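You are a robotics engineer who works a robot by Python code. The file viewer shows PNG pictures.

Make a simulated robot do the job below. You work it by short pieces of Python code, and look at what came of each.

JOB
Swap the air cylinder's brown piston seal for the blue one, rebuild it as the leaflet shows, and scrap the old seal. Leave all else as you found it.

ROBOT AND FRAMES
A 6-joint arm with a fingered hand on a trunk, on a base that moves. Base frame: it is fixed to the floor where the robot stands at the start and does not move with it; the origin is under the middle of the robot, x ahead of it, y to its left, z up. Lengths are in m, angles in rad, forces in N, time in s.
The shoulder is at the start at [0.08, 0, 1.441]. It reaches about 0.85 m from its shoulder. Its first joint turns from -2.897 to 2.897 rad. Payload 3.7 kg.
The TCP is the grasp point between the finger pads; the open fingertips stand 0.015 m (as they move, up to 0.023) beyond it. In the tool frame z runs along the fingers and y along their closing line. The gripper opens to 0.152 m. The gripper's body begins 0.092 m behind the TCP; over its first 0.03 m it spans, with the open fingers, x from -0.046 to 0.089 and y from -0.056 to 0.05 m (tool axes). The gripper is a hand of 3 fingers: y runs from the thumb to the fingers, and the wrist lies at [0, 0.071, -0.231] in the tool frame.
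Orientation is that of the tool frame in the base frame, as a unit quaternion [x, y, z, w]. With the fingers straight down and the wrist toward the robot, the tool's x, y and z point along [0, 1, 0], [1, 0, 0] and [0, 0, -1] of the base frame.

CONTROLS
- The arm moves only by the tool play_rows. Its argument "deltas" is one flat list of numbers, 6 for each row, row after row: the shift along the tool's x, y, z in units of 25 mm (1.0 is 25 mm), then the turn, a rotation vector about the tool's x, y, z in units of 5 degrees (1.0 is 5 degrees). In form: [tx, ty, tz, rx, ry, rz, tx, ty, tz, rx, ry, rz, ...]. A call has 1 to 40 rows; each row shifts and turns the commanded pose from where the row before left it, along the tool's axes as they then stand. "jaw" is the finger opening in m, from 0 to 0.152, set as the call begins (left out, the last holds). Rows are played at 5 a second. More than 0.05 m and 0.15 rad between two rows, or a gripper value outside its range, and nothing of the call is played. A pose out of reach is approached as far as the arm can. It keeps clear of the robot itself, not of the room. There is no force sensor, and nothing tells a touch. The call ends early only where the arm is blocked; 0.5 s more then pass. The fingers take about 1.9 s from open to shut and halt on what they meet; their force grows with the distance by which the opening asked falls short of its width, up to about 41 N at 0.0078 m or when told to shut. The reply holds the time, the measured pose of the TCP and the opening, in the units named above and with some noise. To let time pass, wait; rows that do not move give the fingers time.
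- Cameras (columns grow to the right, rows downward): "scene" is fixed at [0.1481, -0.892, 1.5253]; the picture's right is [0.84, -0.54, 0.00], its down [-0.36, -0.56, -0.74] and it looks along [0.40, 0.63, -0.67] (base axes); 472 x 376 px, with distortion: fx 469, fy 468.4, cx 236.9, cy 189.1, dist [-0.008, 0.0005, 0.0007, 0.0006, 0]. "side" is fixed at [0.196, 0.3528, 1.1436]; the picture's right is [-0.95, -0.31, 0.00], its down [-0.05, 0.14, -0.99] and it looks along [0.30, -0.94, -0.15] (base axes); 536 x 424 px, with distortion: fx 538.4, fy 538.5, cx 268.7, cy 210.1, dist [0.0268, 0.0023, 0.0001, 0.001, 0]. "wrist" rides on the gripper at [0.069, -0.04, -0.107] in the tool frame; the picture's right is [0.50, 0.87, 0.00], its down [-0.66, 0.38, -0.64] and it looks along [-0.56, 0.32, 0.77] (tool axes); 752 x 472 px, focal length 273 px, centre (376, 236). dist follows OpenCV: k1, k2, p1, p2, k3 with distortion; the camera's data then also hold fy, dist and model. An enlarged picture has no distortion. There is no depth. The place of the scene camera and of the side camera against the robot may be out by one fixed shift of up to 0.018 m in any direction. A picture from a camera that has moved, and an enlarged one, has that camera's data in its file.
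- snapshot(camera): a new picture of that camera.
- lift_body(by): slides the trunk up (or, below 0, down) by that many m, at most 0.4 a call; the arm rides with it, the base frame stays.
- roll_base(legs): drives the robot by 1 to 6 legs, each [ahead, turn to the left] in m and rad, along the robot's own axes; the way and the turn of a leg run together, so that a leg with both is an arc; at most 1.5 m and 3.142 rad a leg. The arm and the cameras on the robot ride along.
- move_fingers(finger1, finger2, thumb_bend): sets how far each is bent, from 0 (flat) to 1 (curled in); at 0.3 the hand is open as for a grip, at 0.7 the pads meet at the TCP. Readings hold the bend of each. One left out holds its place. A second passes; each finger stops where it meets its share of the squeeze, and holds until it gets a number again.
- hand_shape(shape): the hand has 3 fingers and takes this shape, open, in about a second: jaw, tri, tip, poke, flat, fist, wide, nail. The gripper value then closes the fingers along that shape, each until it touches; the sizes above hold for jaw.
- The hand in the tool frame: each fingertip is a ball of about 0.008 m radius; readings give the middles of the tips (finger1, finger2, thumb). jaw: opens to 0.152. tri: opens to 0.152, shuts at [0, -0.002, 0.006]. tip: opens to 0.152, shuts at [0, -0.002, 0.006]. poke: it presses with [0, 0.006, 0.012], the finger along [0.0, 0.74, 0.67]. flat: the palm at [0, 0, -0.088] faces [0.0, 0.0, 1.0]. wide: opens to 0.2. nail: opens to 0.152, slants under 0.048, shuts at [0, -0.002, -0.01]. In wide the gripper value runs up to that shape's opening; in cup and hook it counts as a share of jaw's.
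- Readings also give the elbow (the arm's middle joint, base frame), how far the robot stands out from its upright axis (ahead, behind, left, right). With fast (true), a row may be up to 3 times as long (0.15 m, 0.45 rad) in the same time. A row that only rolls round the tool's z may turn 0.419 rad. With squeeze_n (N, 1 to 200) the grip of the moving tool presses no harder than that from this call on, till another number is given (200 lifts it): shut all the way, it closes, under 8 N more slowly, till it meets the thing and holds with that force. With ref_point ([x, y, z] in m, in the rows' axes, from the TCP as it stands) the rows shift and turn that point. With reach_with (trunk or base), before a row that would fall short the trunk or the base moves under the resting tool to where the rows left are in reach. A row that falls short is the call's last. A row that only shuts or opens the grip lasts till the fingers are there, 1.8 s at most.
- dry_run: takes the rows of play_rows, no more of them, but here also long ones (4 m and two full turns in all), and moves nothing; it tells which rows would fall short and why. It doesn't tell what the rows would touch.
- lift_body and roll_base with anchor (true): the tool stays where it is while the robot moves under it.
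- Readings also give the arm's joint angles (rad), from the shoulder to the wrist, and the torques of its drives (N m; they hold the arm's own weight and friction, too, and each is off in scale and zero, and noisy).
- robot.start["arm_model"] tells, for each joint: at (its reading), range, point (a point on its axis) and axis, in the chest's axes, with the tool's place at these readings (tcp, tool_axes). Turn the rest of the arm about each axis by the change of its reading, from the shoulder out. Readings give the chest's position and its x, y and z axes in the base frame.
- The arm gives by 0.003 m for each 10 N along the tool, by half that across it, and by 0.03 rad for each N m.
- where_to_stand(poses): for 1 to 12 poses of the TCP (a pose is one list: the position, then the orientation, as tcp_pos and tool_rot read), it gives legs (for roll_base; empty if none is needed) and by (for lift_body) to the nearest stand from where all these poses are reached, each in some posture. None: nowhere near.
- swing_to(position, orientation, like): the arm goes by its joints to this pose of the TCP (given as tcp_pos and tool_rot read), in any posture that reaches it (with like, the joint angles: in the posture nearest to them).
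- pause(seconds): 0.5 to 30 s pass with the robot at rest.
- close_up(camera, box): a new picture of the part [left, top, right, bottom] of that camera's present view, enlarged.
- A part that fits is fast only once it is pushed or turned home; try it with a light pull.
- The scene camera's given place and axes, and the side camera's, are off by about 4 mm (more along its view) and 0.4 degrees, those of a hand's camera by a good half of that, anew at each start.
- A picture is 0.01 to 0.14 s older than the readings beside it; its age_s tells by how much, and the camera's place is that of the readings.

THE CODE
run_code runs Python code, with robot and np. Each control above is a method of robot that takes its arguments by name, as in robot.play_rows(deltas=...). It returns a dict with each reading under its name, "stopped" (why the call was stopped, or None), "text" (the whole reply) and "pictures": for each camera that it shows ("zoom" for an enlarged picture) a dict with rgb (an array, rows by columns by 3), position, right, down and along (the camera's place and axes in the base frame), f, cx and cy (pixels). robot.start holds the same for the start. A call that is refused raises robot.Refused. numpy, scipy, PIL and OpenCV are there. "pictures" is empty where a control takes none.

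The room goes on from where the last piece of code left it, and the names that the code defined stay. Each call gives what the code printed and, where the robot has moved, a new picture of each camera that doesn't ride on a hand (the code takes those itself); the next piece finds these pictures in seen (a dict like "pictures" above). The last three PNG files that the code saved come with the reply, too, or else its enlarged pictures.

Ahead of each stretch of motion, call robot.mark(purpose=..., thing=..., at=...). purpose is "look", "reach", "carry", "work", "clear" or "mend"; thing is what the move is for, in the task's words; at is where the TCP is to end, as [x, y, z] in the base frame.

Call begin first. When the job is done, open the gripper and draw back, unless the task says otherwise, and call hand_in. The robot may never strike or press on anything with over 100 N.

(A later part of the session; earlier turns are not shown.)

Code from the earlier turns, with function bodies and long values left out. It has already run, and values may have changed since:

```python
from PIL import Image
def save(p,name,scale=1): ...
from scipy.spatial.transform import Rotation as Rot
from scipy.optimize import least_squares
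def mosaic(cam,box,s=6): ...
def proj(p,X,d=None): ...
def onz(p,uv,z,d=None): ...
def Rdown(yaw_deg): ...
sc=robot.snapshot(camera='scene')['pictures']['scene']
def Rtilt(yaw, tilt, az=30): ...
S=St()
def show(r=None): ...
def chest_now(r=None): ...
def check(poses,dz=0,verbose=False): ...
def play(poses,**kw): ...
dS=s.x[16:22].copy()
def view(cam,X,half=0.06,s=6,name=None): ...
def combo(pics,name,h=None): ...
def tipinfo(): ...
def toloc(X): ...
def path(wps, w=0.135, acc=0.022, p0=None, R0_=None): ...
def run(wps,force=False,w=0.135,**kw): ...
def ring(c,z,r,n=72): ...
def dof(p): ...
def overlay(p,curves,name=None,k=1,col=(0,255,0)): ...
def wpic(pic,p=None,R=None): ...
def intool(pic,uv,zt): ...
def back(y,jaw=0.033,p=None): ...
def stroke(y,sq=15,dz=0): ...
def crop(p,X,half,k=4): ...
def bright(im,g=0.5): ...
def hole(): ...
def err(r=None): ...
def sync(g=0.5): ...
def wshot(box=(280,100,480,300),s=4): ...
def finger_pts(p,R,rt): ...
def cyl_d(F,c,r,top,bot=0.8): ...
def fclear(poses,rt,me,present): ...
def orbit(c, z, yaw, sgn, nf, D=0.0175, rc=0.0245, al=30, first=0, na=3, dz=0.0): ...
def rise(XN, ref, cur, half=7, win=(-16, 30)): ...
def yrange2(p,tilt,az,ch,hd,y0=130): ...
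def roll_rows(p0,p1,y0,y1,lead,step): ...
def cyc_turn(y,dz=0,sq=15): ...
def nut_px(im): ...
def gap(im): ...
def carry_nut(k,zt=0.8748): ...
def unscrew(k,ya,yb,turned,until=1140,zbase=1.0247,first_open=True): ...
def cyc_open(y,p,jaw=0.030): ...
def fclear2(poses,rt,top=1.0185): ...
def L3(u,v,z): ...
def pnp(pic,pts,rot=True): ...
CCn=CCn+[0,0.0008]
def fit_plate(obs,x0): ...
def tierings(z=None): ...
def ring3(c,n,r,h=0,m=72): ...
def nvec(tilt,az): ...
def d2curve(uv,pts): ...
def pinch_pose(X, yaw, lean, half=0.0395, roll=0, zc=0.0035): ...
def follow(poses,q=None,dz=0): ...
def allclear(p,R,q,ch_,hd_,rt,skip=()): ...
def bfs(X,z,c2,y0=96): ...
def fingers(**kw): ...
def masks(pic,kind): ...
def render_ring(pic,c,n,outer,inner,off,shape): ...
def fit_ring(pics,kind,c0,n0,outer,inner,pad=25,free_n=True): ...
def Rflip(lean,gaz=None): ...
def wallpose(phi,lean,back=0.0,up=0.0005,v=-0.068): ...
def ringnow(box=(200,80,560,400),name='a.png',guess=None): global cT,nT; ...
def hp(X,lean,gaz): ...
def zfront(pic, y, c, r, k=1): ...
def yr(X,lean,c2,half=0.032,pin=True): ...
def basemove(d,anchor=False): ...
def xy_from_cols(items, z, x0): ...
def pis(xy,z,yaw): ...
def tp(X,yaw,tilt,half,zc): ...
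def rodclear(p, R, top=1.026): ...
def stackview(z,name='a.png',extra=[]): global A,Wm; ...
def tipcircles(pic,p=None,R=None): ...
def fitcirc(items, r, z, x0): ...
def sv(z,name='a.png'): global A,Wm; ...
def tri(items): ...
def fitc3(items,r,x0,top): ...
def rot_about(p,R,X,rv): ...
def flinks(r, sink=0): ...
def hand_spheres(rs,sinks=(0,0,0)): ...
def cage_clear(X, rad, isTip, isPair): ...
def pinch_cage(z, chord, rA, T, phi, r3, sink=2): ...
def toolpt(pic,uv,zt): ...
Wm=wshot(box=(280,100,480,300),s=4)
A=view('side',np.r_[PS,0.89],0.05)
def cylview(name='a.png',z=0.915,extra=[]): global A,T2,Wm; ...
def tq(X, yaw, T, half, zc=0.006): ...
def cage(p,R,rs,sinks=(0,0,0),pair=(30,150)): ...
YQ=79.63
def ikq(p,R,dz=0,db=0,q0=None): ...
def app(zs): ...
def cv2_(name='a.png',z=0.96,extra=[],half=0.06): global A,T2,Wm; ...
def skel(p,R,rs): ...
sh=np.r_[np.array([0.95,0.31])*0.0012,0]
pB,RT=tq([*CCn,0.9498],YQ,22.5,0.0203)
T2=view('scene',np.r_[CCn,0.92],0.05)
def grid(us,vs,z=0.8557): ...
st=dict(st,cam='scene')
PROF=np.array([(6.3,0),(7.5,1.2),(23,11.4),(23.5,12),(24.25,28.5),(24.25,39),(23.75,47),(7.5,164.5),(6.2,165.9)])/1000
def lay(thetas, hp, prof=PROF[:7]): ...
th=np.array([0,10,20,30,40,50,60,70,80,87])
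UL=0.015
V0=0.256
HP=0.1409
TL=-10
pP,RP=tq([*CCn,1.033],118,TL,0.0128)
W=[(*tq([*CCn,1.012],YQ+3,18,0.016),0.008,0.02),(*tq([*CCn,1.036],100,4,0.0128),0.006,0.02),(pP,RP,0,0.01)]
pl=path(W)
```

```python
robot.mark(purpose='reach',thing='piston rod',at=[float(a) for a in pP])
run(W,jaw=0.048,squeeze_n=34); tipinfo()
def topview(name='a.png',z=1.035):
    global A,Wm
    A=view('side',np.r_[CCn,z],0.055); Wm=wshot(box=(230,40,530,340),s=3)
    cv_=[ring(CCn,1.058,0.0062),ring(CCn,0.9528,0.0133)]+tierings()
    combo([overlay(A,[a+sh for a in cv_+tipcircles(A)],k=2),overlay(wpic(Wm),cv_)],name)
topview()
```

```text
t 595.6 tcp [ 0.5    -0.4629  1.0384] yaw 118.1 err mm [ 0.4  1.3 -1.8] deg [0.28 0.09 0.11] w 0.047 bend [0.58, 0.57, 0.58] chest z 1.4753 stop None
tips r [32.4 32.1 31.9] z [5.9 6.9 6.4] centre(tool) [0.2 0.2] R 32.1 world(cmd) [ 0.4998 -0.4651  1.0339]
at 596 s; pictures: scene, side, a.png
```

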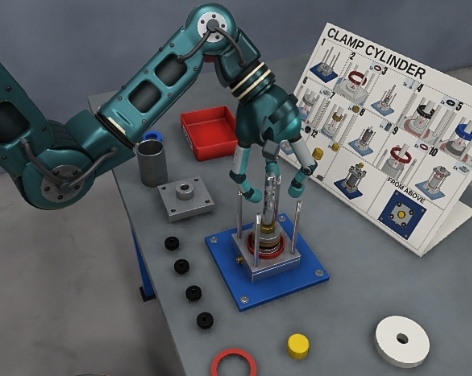

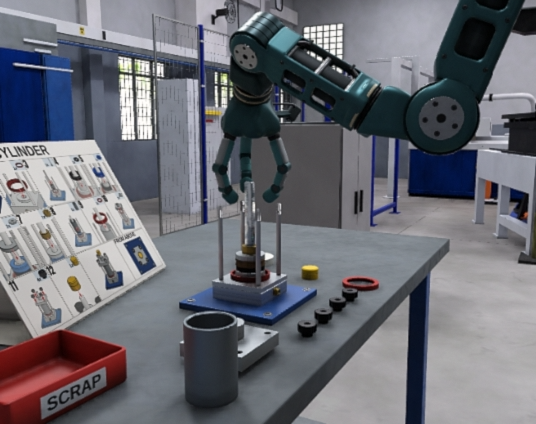

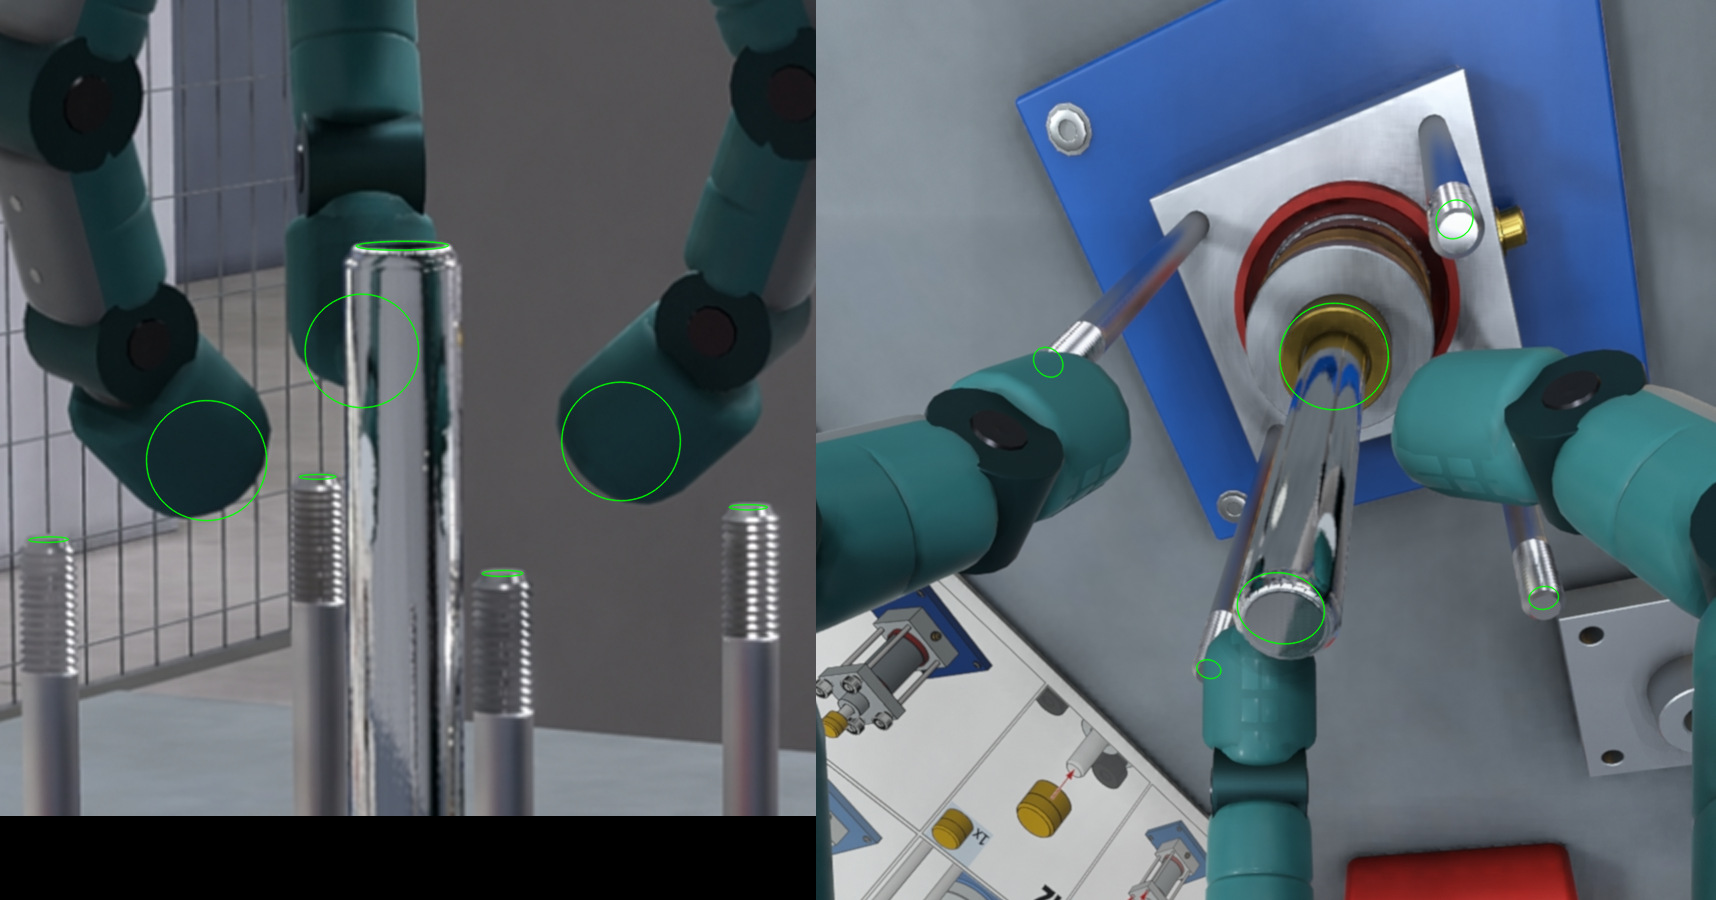

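```python
d=0.0012*np.array([np.cos(np.radians(118)),np.sin(np.radians(118)),0])
run([(S.p+d,RP,0,0.003)])
fingers(finger1=0.72,finger2=0.72)
robot.mark(purpose='carry',thing='piston',at=[float(a) for a in tq(L3(UL,0.11,0.877),YQ,TL,0.0128)[0]])
run([(S.p+[0,0,0.032],RP,0,0.010)]); print(S.r['fingertips'],S.r['joint torques'])
def pisview(X,name='a.png',extra=[]):
    global A,Wm,T2
    A=view('side',X,0.1); T2=view('scene',X,0.1); Wm=wshot(box=(230,40,530,340),s=3)
    combo([overlay(A,[a+sh for a in extra],k=1.2),overlay(T2,extra,k=0.9),overlay(wpic(Wm),extra,k=0.9)],name)
pisview(np.r_[CCn,1.0],extra=[ring(CCn,1.088,0.0062),ring(CCn,0.9698,0.0237),ring(CCn,0.9221,0.0063)])
```

```text
t 596.1 tcp [ 0.5    -0.4639  1.037 ] yaw 118.1 err mm [ 1.  -0.7 -3.2] deg [ 0.3  -0.02  0.14] w 0.047 bend [0.58, 0.57, 0.58] chest z 1.4753 stop None
t 597.2 tcp [ 0.4989 -0.4626  1.0384] yaw 118.1 err mm [-0.1  0.6 -1.8] deg [ 0.3  -0.02  0.14] w 0.0267 bend [0.66, 0.65, 0.58] chest z 1.4753 stop None
tips mm [[13.0, 7.9, 8.2], [-13.1, 7.6, 7.9], [-0.3, -31.9, 6.4]] chord 41.5
t 598.4 tcp [ 0.5006 -0.4618  1.0678] yaw 118.1 err mm [ 1.6  1.4 -4.4] deg [ 0.3  -0.02  0.14] w 0.0267 bend [0.65, 0.65, 0.58] chest z 1.4758 stop None
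[[0.0124, 0.0085, 0.0092], [-0.0128, 0.0079, 0.0096], [-0.0003, -0.0319, 0.0064]] [0.93, 11.87, -0.09, 5.86, -0.76, 0.83, 0.06]
at 598 s; pictures: scene, side
```

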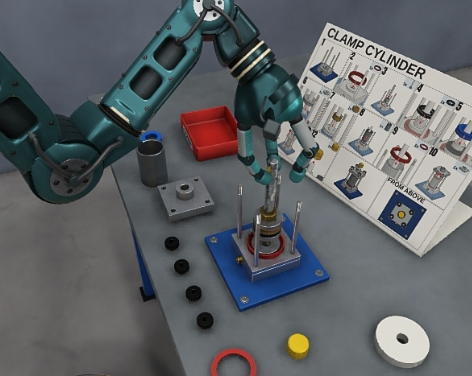

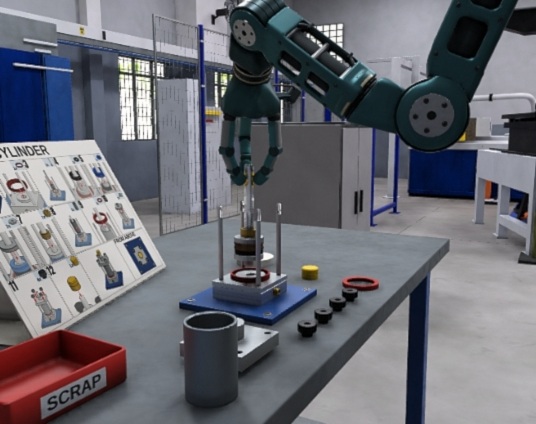

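```python
im=Image.open('a.png'); print(im.size); im.resize((1800,int(im.height*1800/im.width)),Image.LANCZOS).save('b.png')
```

```text
(2352, 886)
at 598 s; pictures: b.png
```

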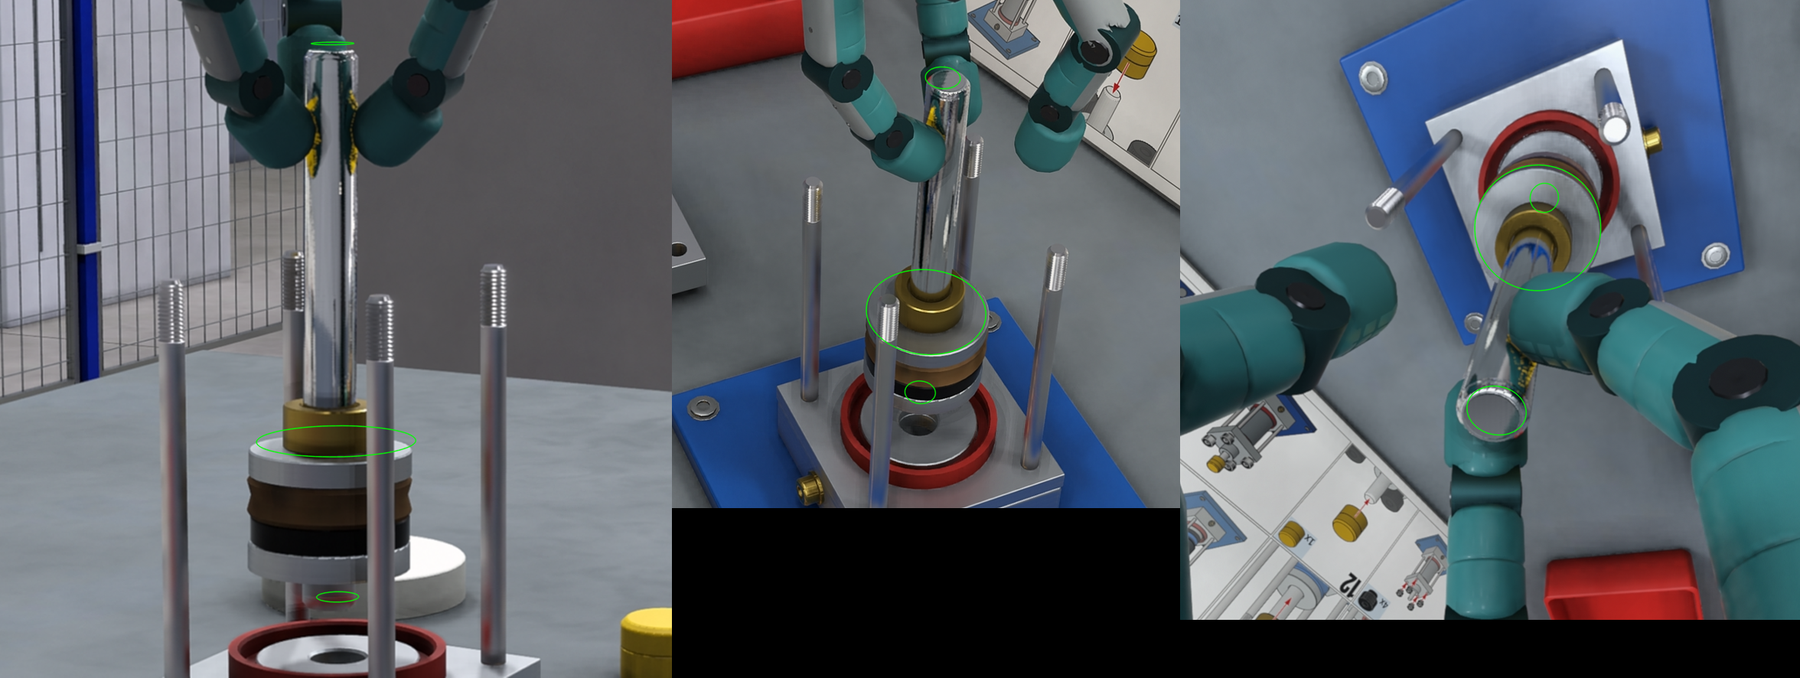

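```python
def combo(pics,name,h=None):
    ims=[Image.fromarray(p['rgb']) if isinstance(p,dict) else p for p in pics]
    H=max(i.height for i in ims); W_=sum(i.width for i in ims); o=Image.new('RGB',(W_,H)); x=0
    for i in ims: o.paste(i,(x,0)); x+=i.width
    if W_>1950: o=o.resize((1950,int(H*1950/W_)),Image.LANCZOS)
    o.save(name)
YL=83; eL=-np.array([np.cos(np.radians(YL)),np.sin(np.radians(YL)),0]); Q0=L3(0.010,0.262,0.8557)
W=[(*tq(L3(-0.0015,0.075,1.066),120,TL,0.0128),0.02,0.016),(*tq(L3(0.008,0.2,1.04),103,TL,0.0128),0.03,0.025),(*tq(Q0+[0,0,0.168],88,TL,0.0128),0.01,0.02),(*tq(Q0+[0,0,0.143],YL,TL,0.0128),0,0.006)]
pl=path(W); print([round(e,4) for q,e in follow(pl)])
run(W); print(S.r['fingertips'],S.r['joint torques'])
pisview(Q0+[0,0,0.08],extra=[ring(Q0[:2],0.8557,0.0063),ring(Q0[:2],0.9034,0.0237),ring(Q0[:2],1.0216,0.0062)])
```

```text
[np.float64(0.0), np.float64(0.0), np.float64(0.0), np.float64(0.0), np.float64(0.0), np.float64(0.0), np.float64(0.0), np.float64(0.0), np.float64(0.0), np.float64(0.0), np.float64(0.006), np.float64(0.0136), np.float64(0.0127), np.float64(0.0013), np.float64(0.0), np.float64(0.0), np.float64(0.0)]
IK says short: [(10, np.float64(0.0092)), (11, np.float64(0.0177)), (12, np.float64(0.0186)), (13, np.float64(0.0093)), (14, np.float64(0.0023))]
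would fall short: row 11, 12, 13, 14 (row 11: joint 5 at its end (1 is at the shoulder); short by 0.007 m and 0.017 rad; another posture of the arm reaches the last pose; with reach_with the robot looks for a place from which the rows are in reach)
fingertips at the last pose, as now bent (base frame): [[0.542, -0.2, 0.995], [0.567, -0.203, 0.995], [0.55, -0.241, 1.004]]
Traceback (most recent call last):
  File "code166", line 11, in <module>
    run(W); print(S.r['fingertips'],S.r['joint torques'])
    ~~~^^^
  File "code25", line 28, in run
    print('IK says short:',bad); print(robot.dry_run(deltas=rows_from(pl[:40]))['text']); raise RuntimeError('not in reach')
                                                                                          ^^^^^^^^^^^^^^^^^^^^^^^^^^^^^^^^^^
RuntimeError: not in reach
at 598 s; pictures: scene, side
```

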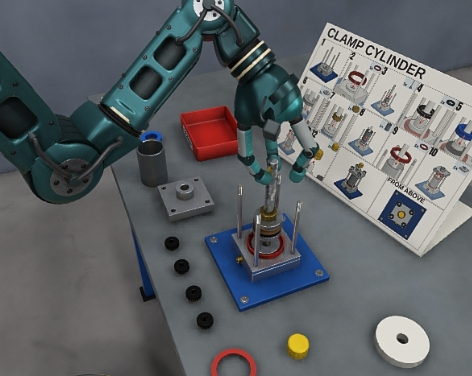

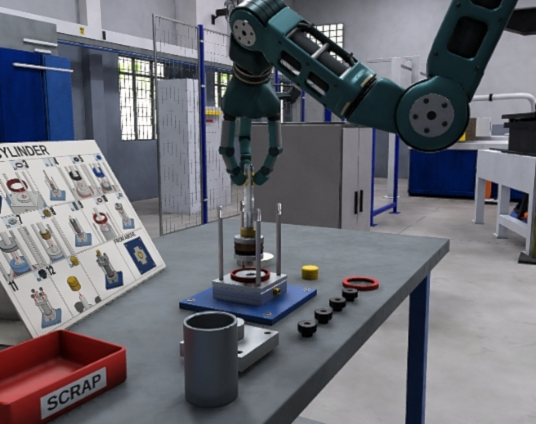

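```python
def arc(thetas,Q,hp,yaw,T,dz=0):
    e=-np.array([np.cos(np.radians(yaw)),np.sin(np.radians(yaw)),0])
    return [tq(Q-e*s+[0,0,z+dz],yaw,T,0.0128) for s,z in lay(np.array(thetas),hp)]
for YL,TL2 in ((83,-10),(86,-10),(88,-10),(86,-5),(90,-10)):
    Q0=L3(0.008,0.262,0.8557)
    W=[(*tq(L3(-0.0015,0.078,1.066),120,TL,0.0128),0.015,0.016),(*tq(L3(0.006,0.16,1.025),112,TL,0.0128),0.03,0.025),(*tq(Q0+[0,0,0.158],YL+8,TL2,0.0128),0.008,0.02),(*tq(Q0+[0,0,0.143],YL,TL2,0.0128),0,0.006)]
    pl=path(W); ar=arc(np.arange(5,91,5),Q0,0.143,YL,TL2)
    print(YL,TL2,check(pl+ar)[0],len(pl))
```

```text
83 -10 [(12, np.float64(0.003)), (13, np.float64(0.0013)), (16, np.float64(0.0028)), (17, np.float64(0.0105)), (18, np.float64(0.014)), (19, np.float64(0.0143)), (20, np.float64(0.0123)), (21, np.float64(0.0081)), (22, np.float64(0.0026))] 16
86 -10 [(17, np.float64(0.0032)), (18, np.float64(0.0048)), (19, np.float64(0.0039)), (20, np.float64(0.0008))] 16
88 -10 [] 16
86 -5 [(16, np.float64(0.0041)), (17, np.float64(0.0065)), (18, np.float64(0.0065)), (19, np.float64(0.0044))] 16
90 -10 [] 16
at 598 s; pictures: none, as the robot has not moved
```

```python
YL=88; Q0=L3(0.008,0.272,0.8557)
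W=[(*tq(L3(-0.0015,0.078,1.066),120,TL,0.0128),0.015,0.016),(*tq(L3(0.006,0.16,1.025),112,TL,0.0128),0.03,0.025),(*tq(Q0+[0,0,0.158],YL+8,TL,0.0128),0.008,0.02),(*tq(Q0+[0,0,0.1425],YL,TL,0.0128),0,0.006)]
run(W); print(S.r['fingertips'],S.r['joint torques'])
pisview(Q0+[0,0,0.08],extra=[ring(Q0[:2],0.8557,0.0063),ring(Q0[:2],0.9034,0.0237),ring(Q0[:2],1.0216,0.0062)])
```

```text
t 602.2 tcp [ 0.5547 -0.1996  1.0043] yaw 88.1 err mm [ 1.4 -0.8 -1.1] deg [ 0.24 -0.39  0.19] w 0.0266 bend [0.65, 0.65, 0.58] chest z 1.4759 stop None
[[0.013, 0.0067, 0.0094], [-0.0128, 0.0079, 0.0096], [-0.0003, -0.0319, 0.0064]] [0.56, 18.27, -0.1, 5.32, -0.87, -0.54, 0.08]
at 602 s; pictures: scene, side, a.png
```

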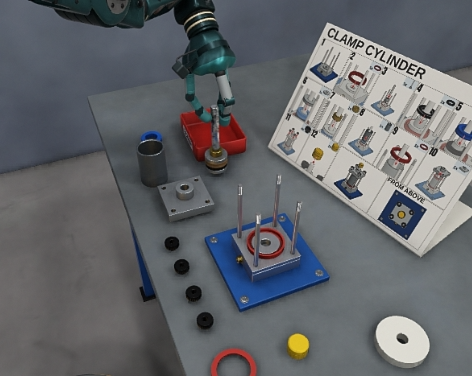

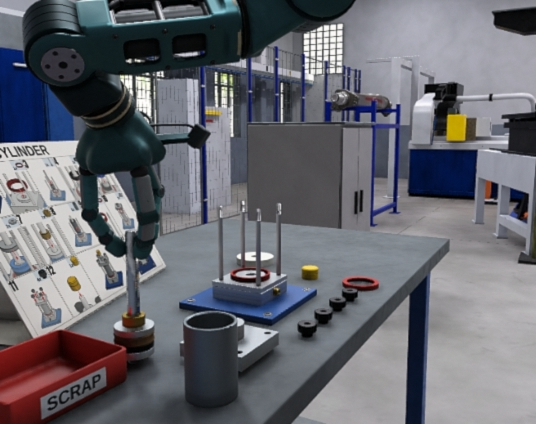

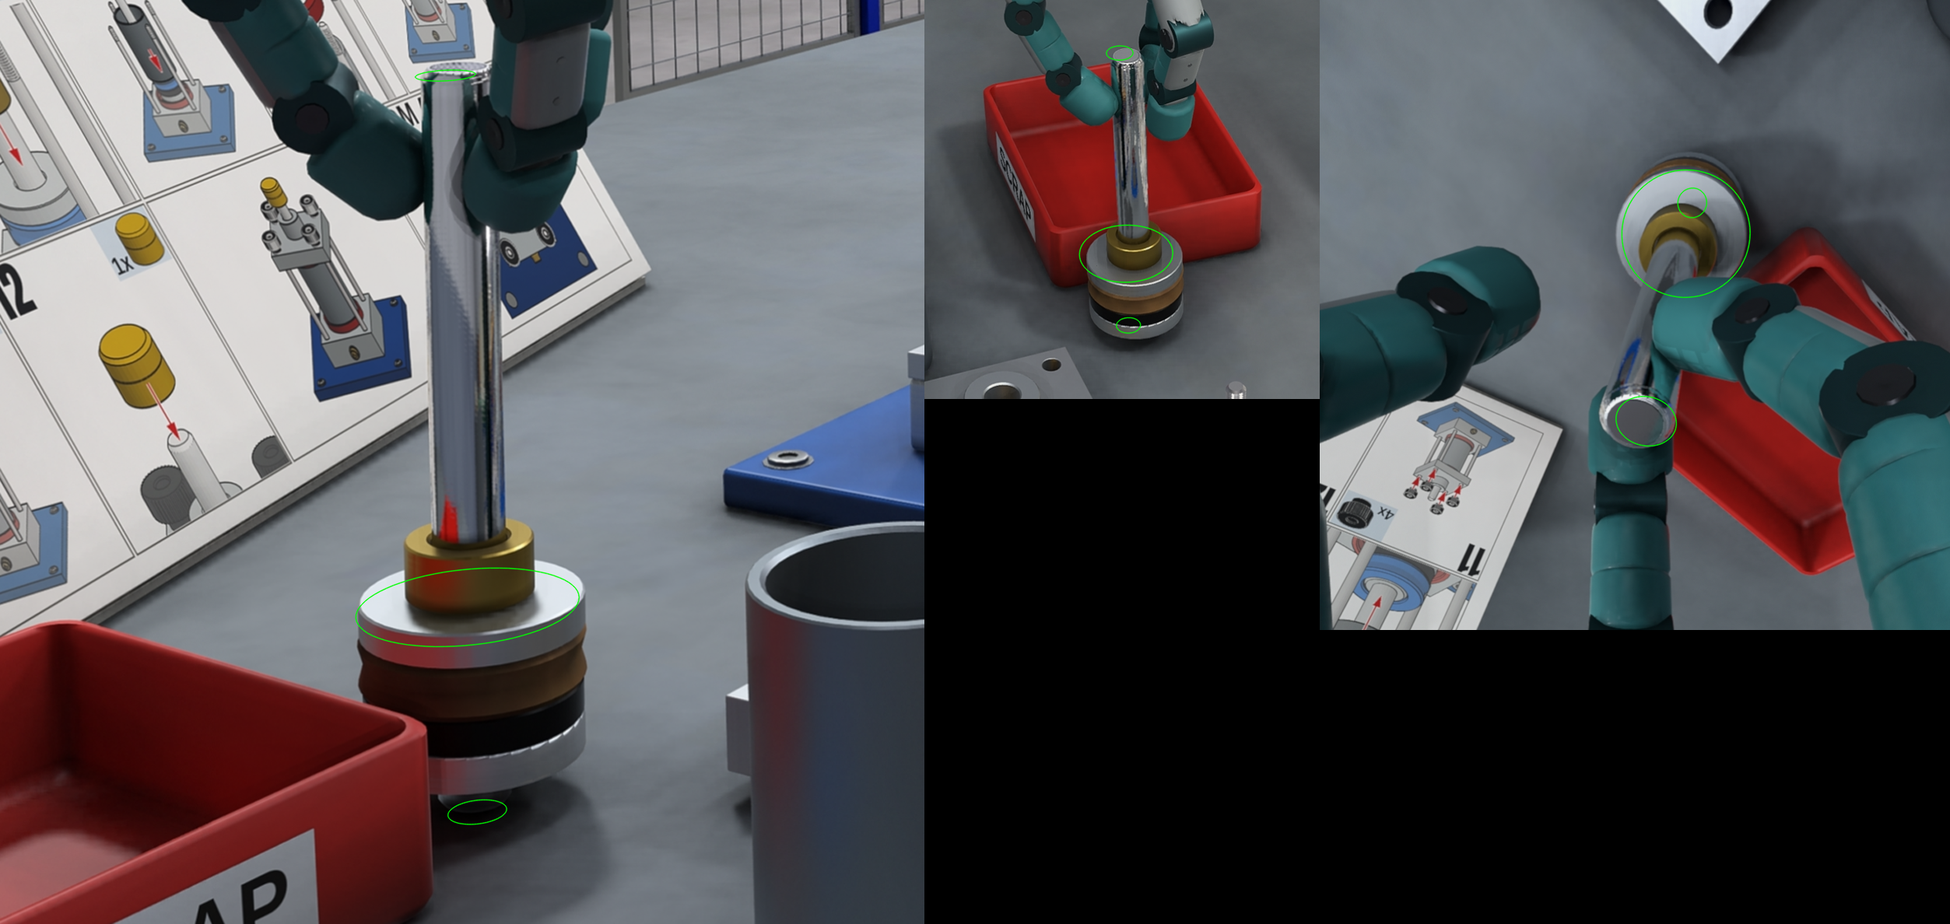

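```python
ar=arc(np.array([0,2,5,9,14,19,24,29,34,39,43,45]),Q0,0.139,YL,TL,dz=0.0005)
print(check(ar)[0]); play(ar); show(); print(S.r['fingertips'],S.r['joint torques'])
pisview(Q0+[0,-0.05,0.06])
```

```text
[]
t 605.0 tcp [ 0.5505 -0.2986  0.9679] yaw 88.3 err mm [ 0.7  0.7 -2. ] deg [ 0.35 -0.27  0.3 ] w 0.0233 bend [0.71, 0.71, 0.57] chest z 1.4765 stop None
[[0.0065, 0.0038, 0.006], [-0.0056, 0.0028, 0.0047], [0.0, -0.0348, 0.0075]] [-0.11, 15.14, -0.11, 4.34, -0.2, 0.09, 0.13]
at 605 s; pictures: scene, side, a.png
```

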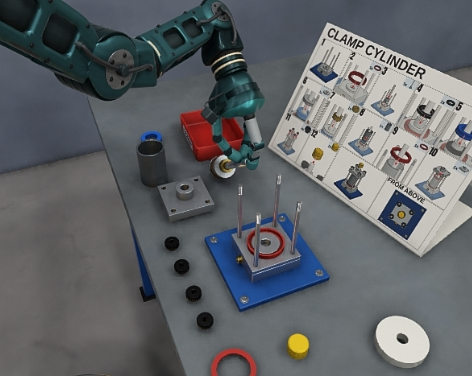

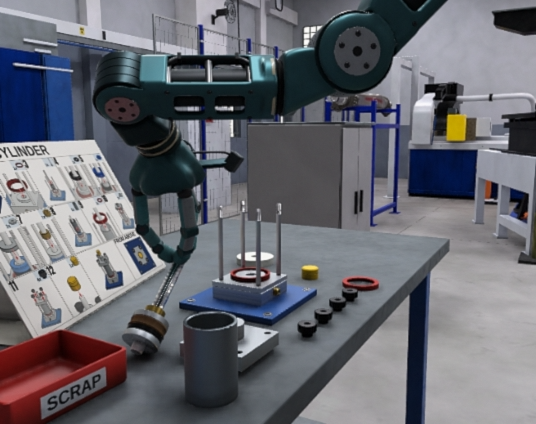

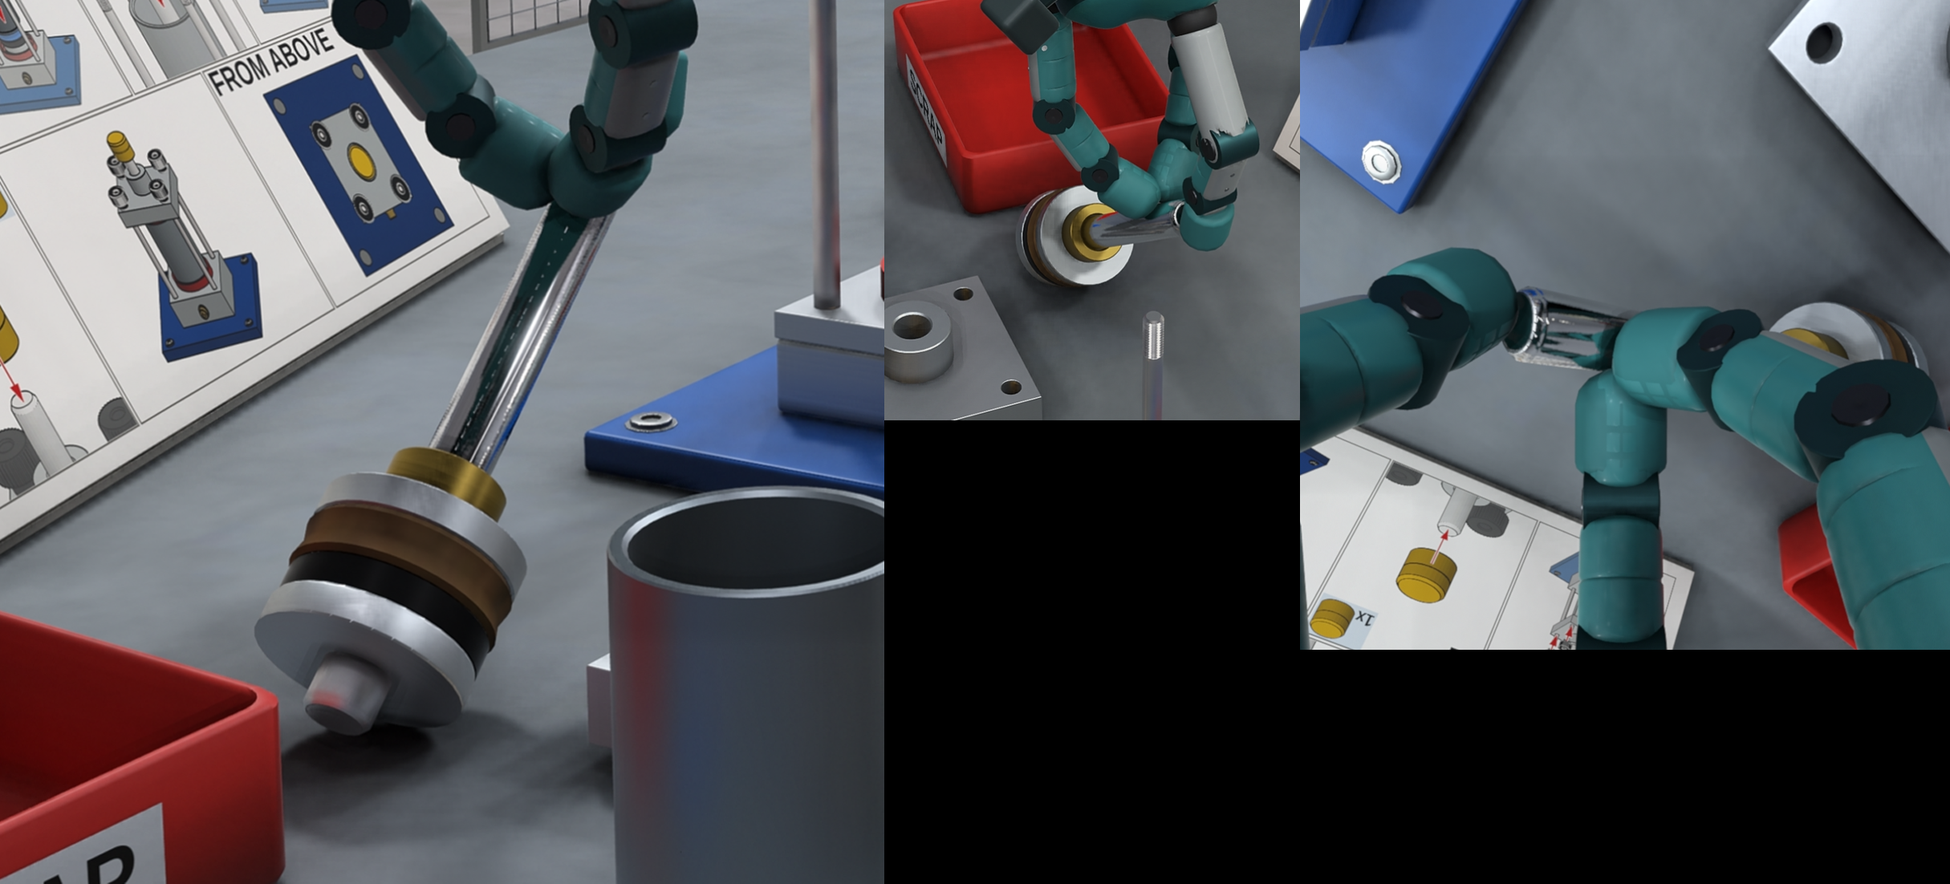

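```python
Xp=S.p+S.R@np.array([0,-0.02,0.012])
T1=view('side',Xp,0.045); T2=view('scene',Xp,0.045); Wm=wshot(box=(290,130,420,260),s=5)
combo([overlay(T1,[],k=1.2),overlay(T2,[],k=2.2),overlay(wpic(Wm),[])],'a.png'); print(T1['rgb'].shape,T2['rgb'].shape)
B1=view('side',Q0+[0,-0.015,0.03],0.045); B2=view('scene',Q0+[0,-0.015,0.03],0.045)
combo([overlay(B1,[],k=1.2),overlay(B2,[],k=2.6)],'b.png'); print(B1['rgb'].shape,B2['rgb'].shape)
```

```text
(378, 378, 3) (282, 288, 3)
(432, 432, 3) (252, 246, 3)
at 605 s; pictures: a.png, b.png
```

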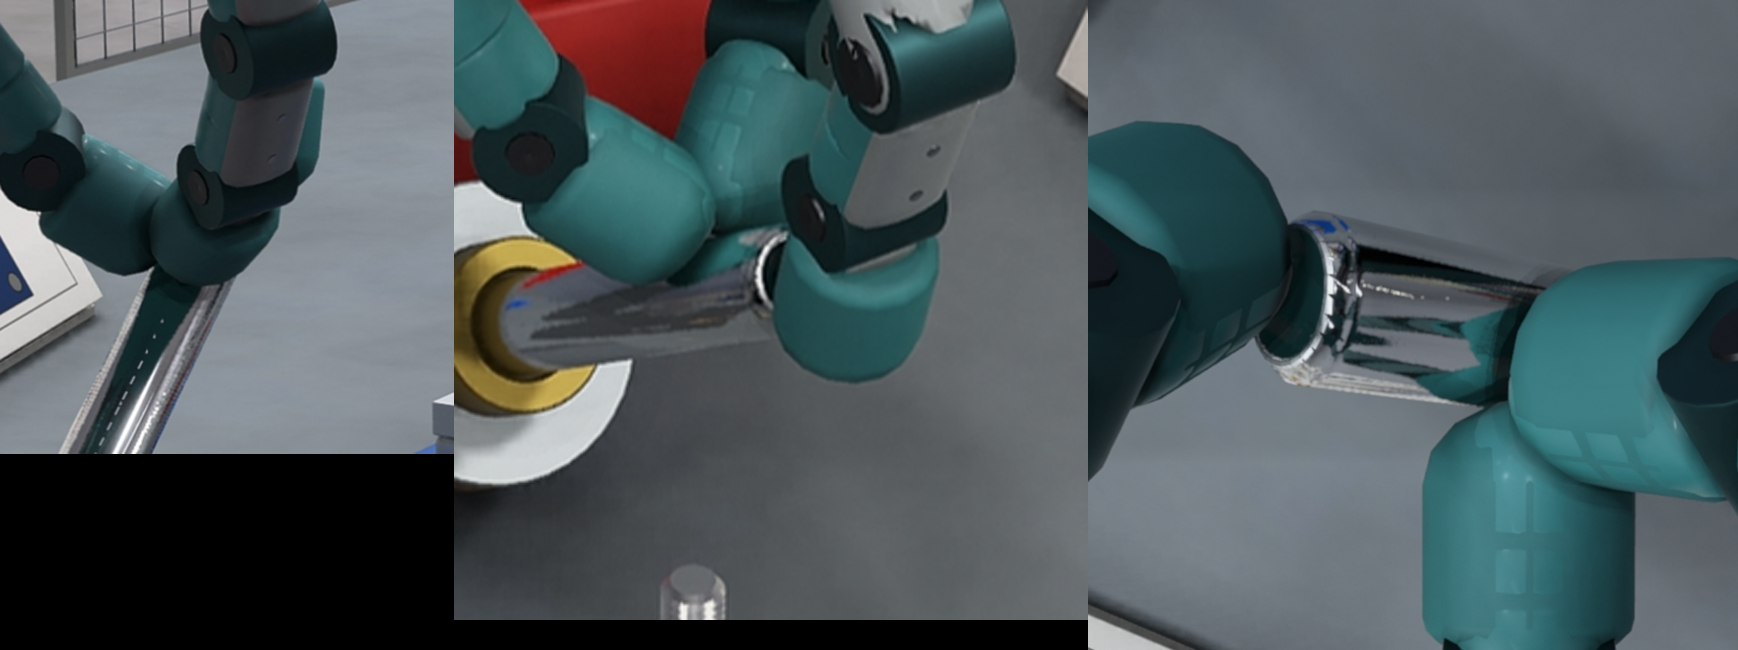

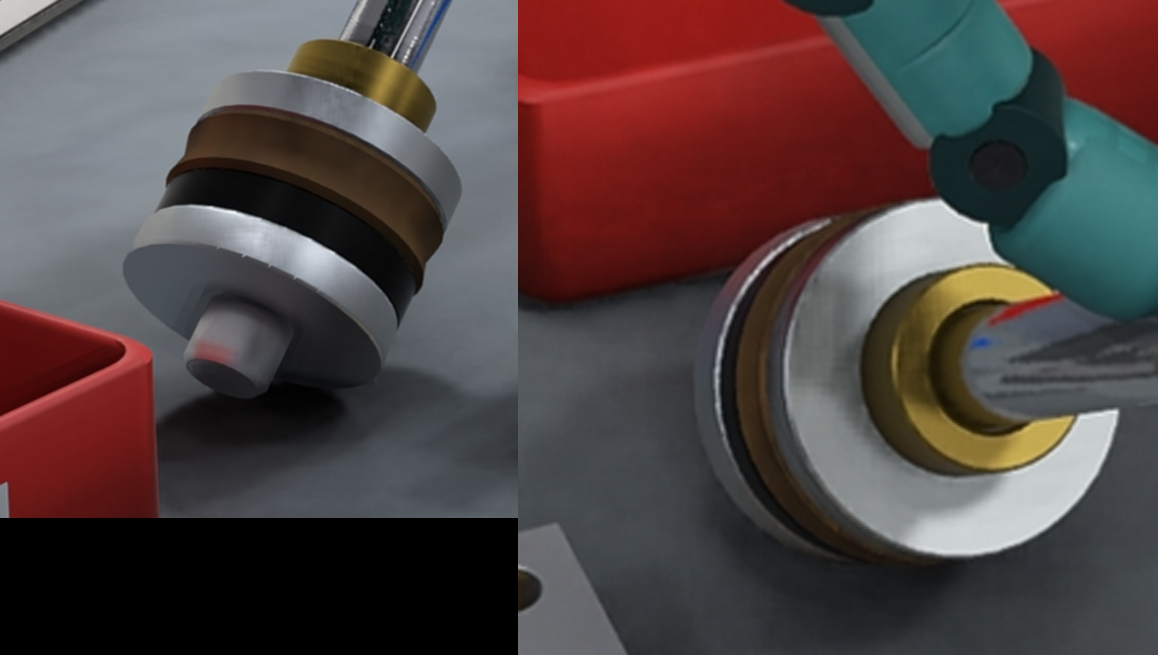

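```python
def fitaxis(obs,x0,contact=True):
    # obs: (pic,k,uv,distance from the rod's top); x = top point, tilt, azimuth (deg) of the direction stub->top
    def un(x): t,a=np.radians(x[3:5]); return x[:3]/1000,np.array([np.sin(t)*np.cos(a),np.sin(t)*np.sin(a),np.cos(t)])
    def f(x):
        E,n=un(x); o=[]
        for pic,k,uv,d in obs:
            X=E-n*d; s=np.dot(X-pic['position'],pic['along'])/(pic['f']*k)*1000
            o+=list(((proj(pic,X,dof(pic))[0]+0.5)*k-0.5-uv)*s)
        if contact: o.append((min(E[2]-n[2]*(0.1659-h)-r*np.hypot(*n[:2]) for r,h in PROF)-0.8557)*1000)
        return o
    s=least_squares(f,x0); E,n=un(s.x); print('top',E.round(4),'loc',toloc(E[None])[0].round(4),'tilt,az',s.x[3:].round(1),'res mm',np.round(s.fun,1)); return E,n
E,n=fitaxis([(T2,2.2,(331,272),0),(wpic(Wm),1,(205,296),0),(B1,1.2,(220,378),0.1659),(B2,2.6,(480,369),0.1052)],[550,-325,975,50,-92])
print('top in tool',(S.R.T@(E-S.p)*1000).round(1),'dir',(S.R.T@n).round(2))
for s_ in (0.015,0.02,0.025,0.03): print(s_,(S.R.T@(E-n*s_-S.p)*1000).round(1))
```

```text
top [ 0.5472 -0.3251  0.9738] loc [0.025  0.1397 0.9738] tilt,az [ 49.5 -95.1] res mm [ 0.1 -1.  -1.  -1.1 -0.4  1.1 -0.4 -0.2  0.2]
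top in tool [  1.7 -26.2   0.6] dir [ 0.04 -0.86 -0.51]
0.015 [  1.  -13.3   8.3]
0.02 [ 0.8 -9.  10.8]
0.025 [ 0.6 -4.7 13.3]
0.03 [ 0.4 -0.4 15.9]
at 605 s; pictures: none, as the robot has not moved
```

```python
hz=np.r_[n[:2],0]/np.linalg.norm(n[:2]); axr=np.cross([0,0,1.],hz); dn=np.cross(axr,n); dn*=-np.sign(dn[2])
P0=E-n*(0.1659-0.0114)+dn*0.023; print(P0)
tt=np.array([0,-0.0335,0.007]); Xt=S.p+S.R@tt; YL2=85
def ladder(dth,T,yaw,low=0):
    Q=Rot.from_rotvec(axr*np.radians(dth)).as_matrix(); Xc=E+dn*0.0068; X=P0+Q@(Xc-P0)+(Xt-Xc)+[0,0,-low]; R=Rtilt(yaw,T,270); return X-R@tt,R
pl=[ladder(10*s,-10-21*s,YL-(YL-YL2)*s,0.002*s) for s in (0.05,0.15,0.3,0.45,0.6,0.75,0.88,0.97,1)]
print(check(pl)[0],pl[-1][0])
Q=Rot.from_rotvec(axr*np.radians(10)).as_matrix(); E2=P0+Q@(E-P0); n2=Q@n; p,R=pl[-1]
print([(R.T@(E2-n2*s_-p)*1000).round(1) for s_ in (0,0.033)])
for dth,T in ((25,-25),(38,-15),(47,-15)):
    Q=Rot.from_rotvec(axr*np.radians(dth)).as_matrix(); X=P0+Q@(E-n*0.033-P0); pr=tq(X+[0,0,-0.006],YL2,T,0.0128); print(dth,toloc(X[None])[0].round(3),check([pr])[0],cage(*pr,(12,12,33)))
```

```text
[ 0.55635666 -0.22303581  0.85590833]
[(4, np.float64(0.0123)), (5, np.float64(0.0249)), (6, np.float64(0.0373)), (7, np.float64(0.0455)), (8, np.float64(0.049))] [ 0.54977998 -0.31913911  0.93527952]
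[array([  2.1, -31.2,  -3.3]), array([ 2. ,  1.8, -3.6])]
25 [0.026 0.131 0.911] [(0, np.float64(0.0307))] {'tie': 41.9, 'rod': 77.3, 'block': 48.1, 'gask': 59.9, 'plate': 48.8, 'table': 40.1, 'stack': 61.5}
38 [0.027 0.122 0.884] [(0, np.float64(0.0139))] {'tie': 23.6, 'rod': 60.7, 'block': 24.1, 'gask': 39.1, 'plate': 14.0, 'table': 13.6, 'stack': 45.2}
47 [0.027 0.119 0.865] [(0, np.float64(0.0256))] {'tie': 20.6, 'rod': 58.2, 'block': 18.5, 'gask': 36.0, 'plate': -5.4, 'table': -5.6, 'stack': 42.2}
at 605 s; pictures: none, as the robot has not moved
```

```python
rest=[]
for dth,T in ((17,-28),(25,-24),(38,-15),(44,-15)):
    Q=Rot.from_rotvec(axr*np.radians(dth)).as_matrix(); X=P0+Q@(E-n*0.033-P0); rest.append(tq(X+[0,0,-0.004],YL2,T,0.0128))
for dz in (0,-0.02,-0.04,-0.06):
    bad,qs=check([(S.p,S.R)]+pl+rest,dz); print(dz,bad,qs[:,3].round(2),qs[:,5].round(2))
```

```text
0 [(5, np.float64(0.0123)), (6, np.float64(0.0249)), (7, np.float64(0.0373)), (8, np.float64(0.0455)), (9, np.float64(0.049)), (10, np.float64(0.0347)), (11, np.float64(0.0272)), (12, np.float64(0.0133)), (13, np.float64(0.0212))] [0.91 0.87 0.8  0.65 0.39 0.09 0.39 0.09 0.39 0.09 0.39 0.09 0.39 0.09] [-1.9  -1.9  -1.88 -1.86 -1.8  -1.73 -1.88 -1.81 -1.94 -1.85 -1.89 -1.7
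 -1.64 -1.51]
-0.02 [(6, np.float64(0.0128)), (7, np.float64(0.0253)), (8, np.float64(0.0329)), (9, np.float64(0.0367)), (10, np.float64(0.0219)), (11, np.float64(0.0149)), (13, np.float64(0.0071))] [1.   0.97 0.91 0.8  0.65 0.37 0.07 0.37 0.07 0.37 0.07 0.37 0.35 0.03] [-1.96 -1.95 -1.95 -1.93 -1.91 -1.84 -1.78 -1.92 -1.84 -1.95 -1.79 -1.81
 -1.64 -1.5 ]
-0.04 [(0, np.float64(0.0007)), (7, np.float64(0.0119)), (8, np.float64(0.0225)), (9, np.float64(0.0229)), (10, np.float64(0.0115))] [1.08 1.06 1.   0.91 0.79 0.63 0.3  0.03 0.33 0.03 0.33 0.24 0.65 0.52] [-2.01 -2.01 -2.   -1.99 -1.97 -1.95 -1.87 -1.82 -1.94 -1.85 -1.89 -1.78
 -1.77 -1.71]
-0.06 [(0, np.float64(0.0183)), (1, np.float64(0.0171)), (2, np.float64(0.0146)), (3, np.float64(0.0108)), (4, np.float64(0.0064)), (5, np.float64(0.0008)), (8, np.float64(0.0083)), (9, np.float64(0.0133))] [1.15 1.13 1.08 0.99 0.9  0.77 0.61 0.32 0.03 0.33 0.44 0.61 0.81 0.73] [-2.01 -2.01 -2.01 -2.01 -2.01 -2.01 -1.99 -1.92 -1.86 -1.96 -1.94 -1.92
 -1.85 -1.8 ]
at 605 s; pictures: none, as the robot has not moved
```

```python
YL2=92
pl=[ladder(14.5*s,-10-9*s,YL-(YL-YL2)*s,0.002*s) for s in (0.04,0.12,0.25,0.4,0.55,0.7,0.85,0.95,1)]
Q=Rot.from_rotvec(axr*np.radians(14.5)).as_matrix(); E2=P0+Q@(E-P0); n2=Q@n; p,R=pl[-1]
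print([(R.T@(E2-n2*s_-p)*1000).round(1) for s_ in (0,0.036)])
rest=[]
for dth,T in ((25,-18),(38,-15),(44,-15)):
    Q=Rot.from_rotvec(axr*np.radians(dth)).as_matrix(); X=P0+Q@(E-n*0.035-P0); rest.append(tq(X+[0,0,-0.004],YL2,T,0.0128))
for dz in (-0.02,-0.03,-0.035):
    bad,qs=check([(S.p,S.R)]+pl+rest,dz); print(dz,bad,qs[:,3].round(2),qs[:,5].round(2))
```

```text
[array([  1.3, -29.5,  -2.8]), array([-2.8,  6. ,  1.7])]
-0.02 [] [1.   1.   0.98 0.96 0.93 0.9  0.86 0.82 0.78 0.77 0.7  0.62 0.48] [-1.96 -1.95 -1.94 -1.93 -1.91 -1.89 -1.87 -1.85 -1.83 -1.83 -1.76 -1.66
 -1.59]
-0.03 [] [1.04 1.04 1.03 1.   0.98 0.95 0.91 0.88 0.85 0.83 0.78 0.72 0.61] [-1.98 -1.98 -1.97 -1.95 -1.94 -1.92 -1.9  -1.88 -1.86 -1.86 -1.79 -1.7
 -1.65]
-0.035 [] [1.06 1.06 1.05 1.03 1.   0.97 0.94 0.9  0.88 0.86 0.81 0.76 0.66] [-2.   -1.99 -1.98 -1.97 -1.95 -1.93 -1.91 -1.89 -1.88 -1.87 -1.81 -1.72
 -1.67]
at 605 s; pictures: none, as the robot has not moved
```

```python
ok=None
for YL2 in (92,94,96):
    pl=[ladder(14.5*s,-10-8*s,YL-(YL-YL2)*s,0.002*s) for s in (0.04,0.12,0.25,0.4,0.55,0.7,0.85,0.95,1)]
    rest=[]
    for dth,T in ((25,-16),(38,-13),(44,-12)):
        Q=Rot.from_rotvec(axr*np.radians(dth)).as_matrix(); X=P0+Q@(E-n*0.035-P0); rest.append(tq(X+[0,0,-0.004],YL2,T,0.0128))
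    bad,qs=check([(S.p,S.R)]+pl+rest,0); print(YL2,bad,qs[:,3].round(2))
    if not bad and qs[:,3].min()>0.3 and ok is None: ok=(YL2,pl)
print(ok[0] if ok else None)
```

```text
92 [(12, np.float64(0.0025))] [0.91 0.9  0.89 0.86 0.83 0.79 0.75 0.7  0.66 0.64 0.58 0.45 0.28]
94 [] [0.91 0.9  0.89 0.87 0.85 0.82 0.79 0.75 0.73 0.71 0.64 0.53 0.36]
96 [] [0.91 0.9  0.9  0.88 0.87 0.85 0.83 0.8  0.78 0.77 0.7  0.59 0.47]
94
at 605 s; pictures: none, as the robot has not moved
```

```python
robot.mark(purpose='mend',thing='piston',at=[float(a) for a in ok[1][-1][0]])
YL2,pl=ok
fingers(finger1=0.63,finger2=0.63)
play(pl); show(); print(S.r['fingertips'])
Xp=S.p+S.R@np.array([0,-0.01,0.006])
T1=view('side',Xp,0.06); T2=view('scene',Xp+[0,0.03,-0.02],0.085); Wm=wshot(box=(290,130,480,260),s=4)
combo([overlay(T1,[],k=1.2),overlay(T2,[],k=1.2),overlay(wpic(Wm),[])],'a.png'); print(T1['rgb'].shape,T2['rgb'].shape)
```

```text
t 605.8 tcp [ 0.5508 -0.2984  0.9681] yaw 88.3 err mm [ 1.   0.9 -1.8] deg [ 0.24 -0.27  0.3 ] w 0.0336 bend [0.63, 0.63, 0.57] chest z 1.4765 stop None
tips mm [[18.8, 10.9, 6.9], [-17.8, 11.1, 6.5], [0.0, -34.8, 7.5]] chord 49.2
t 607.9 tcp [ 0.5445 -0.3221  0.9331] yaw 93.9 err mm [0.5 2.1 0.3] deg [ 0.52 -0.39  0.01] w 0.032 bend [0.63, 0.63, 0.58] chest z 1.4765 stop None
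[[0.0188, 0.0109, 0.0069], [-0.0188, 0.0114, 0.0061], [0.0004, -0.0318, 0.0058]]
(492, 492, 3) (510, 510, 3)
at 608 s; pictures: scene, side, a.png
```

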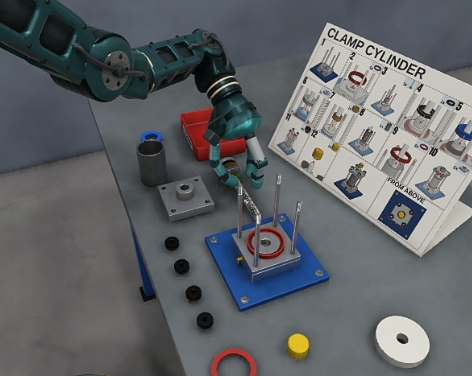

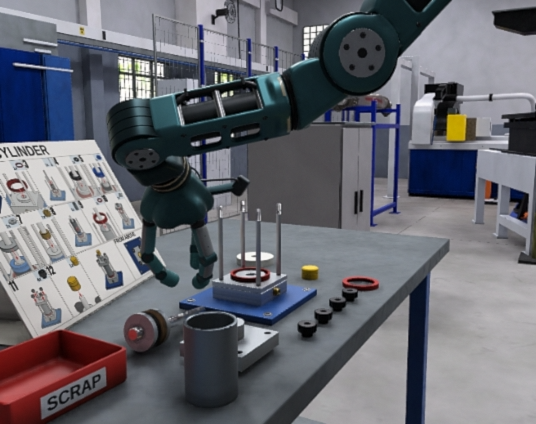

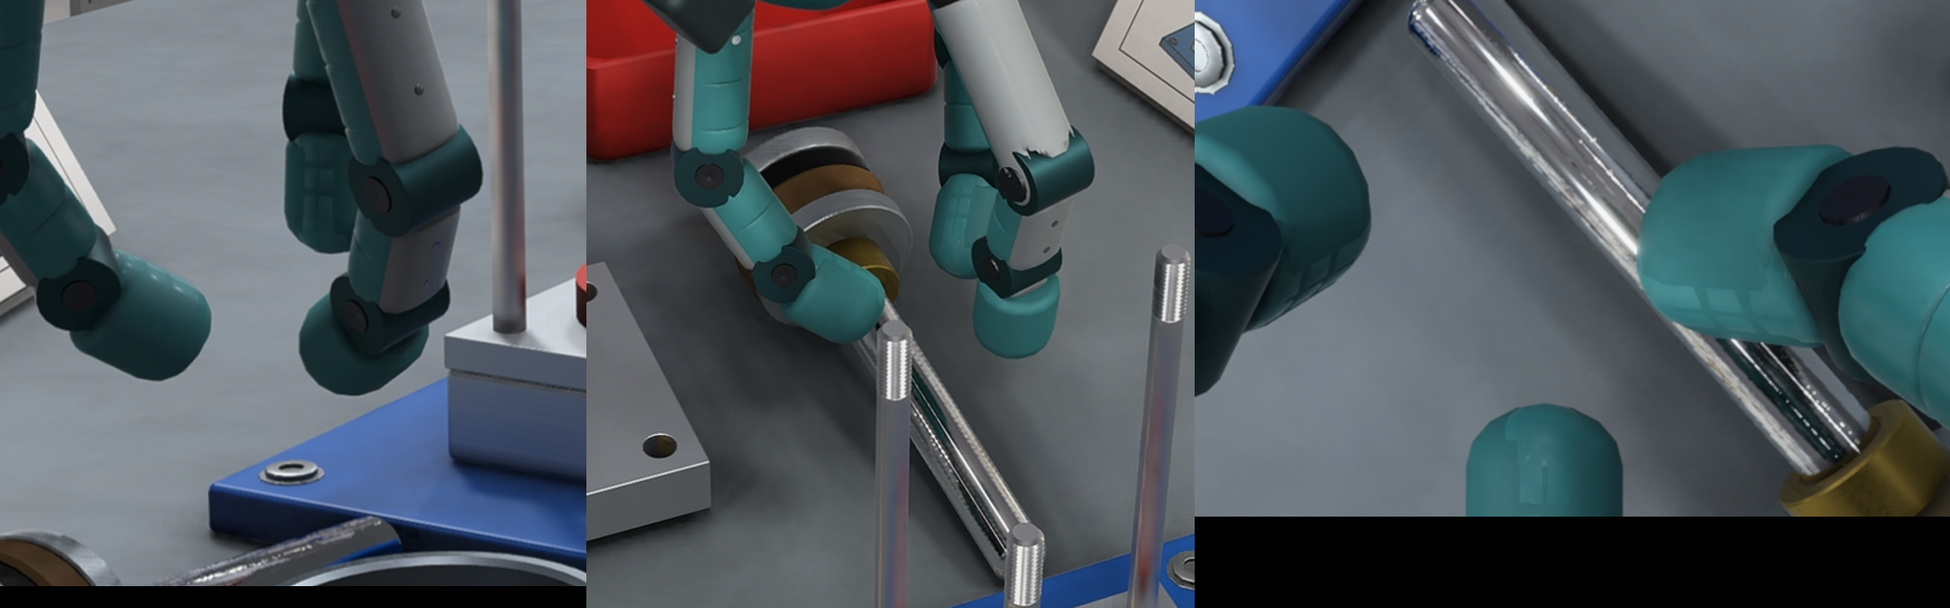

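```python
Xc=L3(0.018,0.17,0.872)
T1=view('side',L3(0.012,0.225,0.875),0.05); T2=view('scene',Xc,0.11); Wm=wshot(box=(290,80,620,380),s=3)
combo([overlay(T1,[],k=1.4),overlay(T2,[],k=1.2)],'a.png'); print(T1['rgb'].shape,T2['rgb'].shape); save(Wm,'b.png')
```

```text
(456, 456, 3) (636, 636, 3)
at 608 s; pictures: a.png, b.png
```

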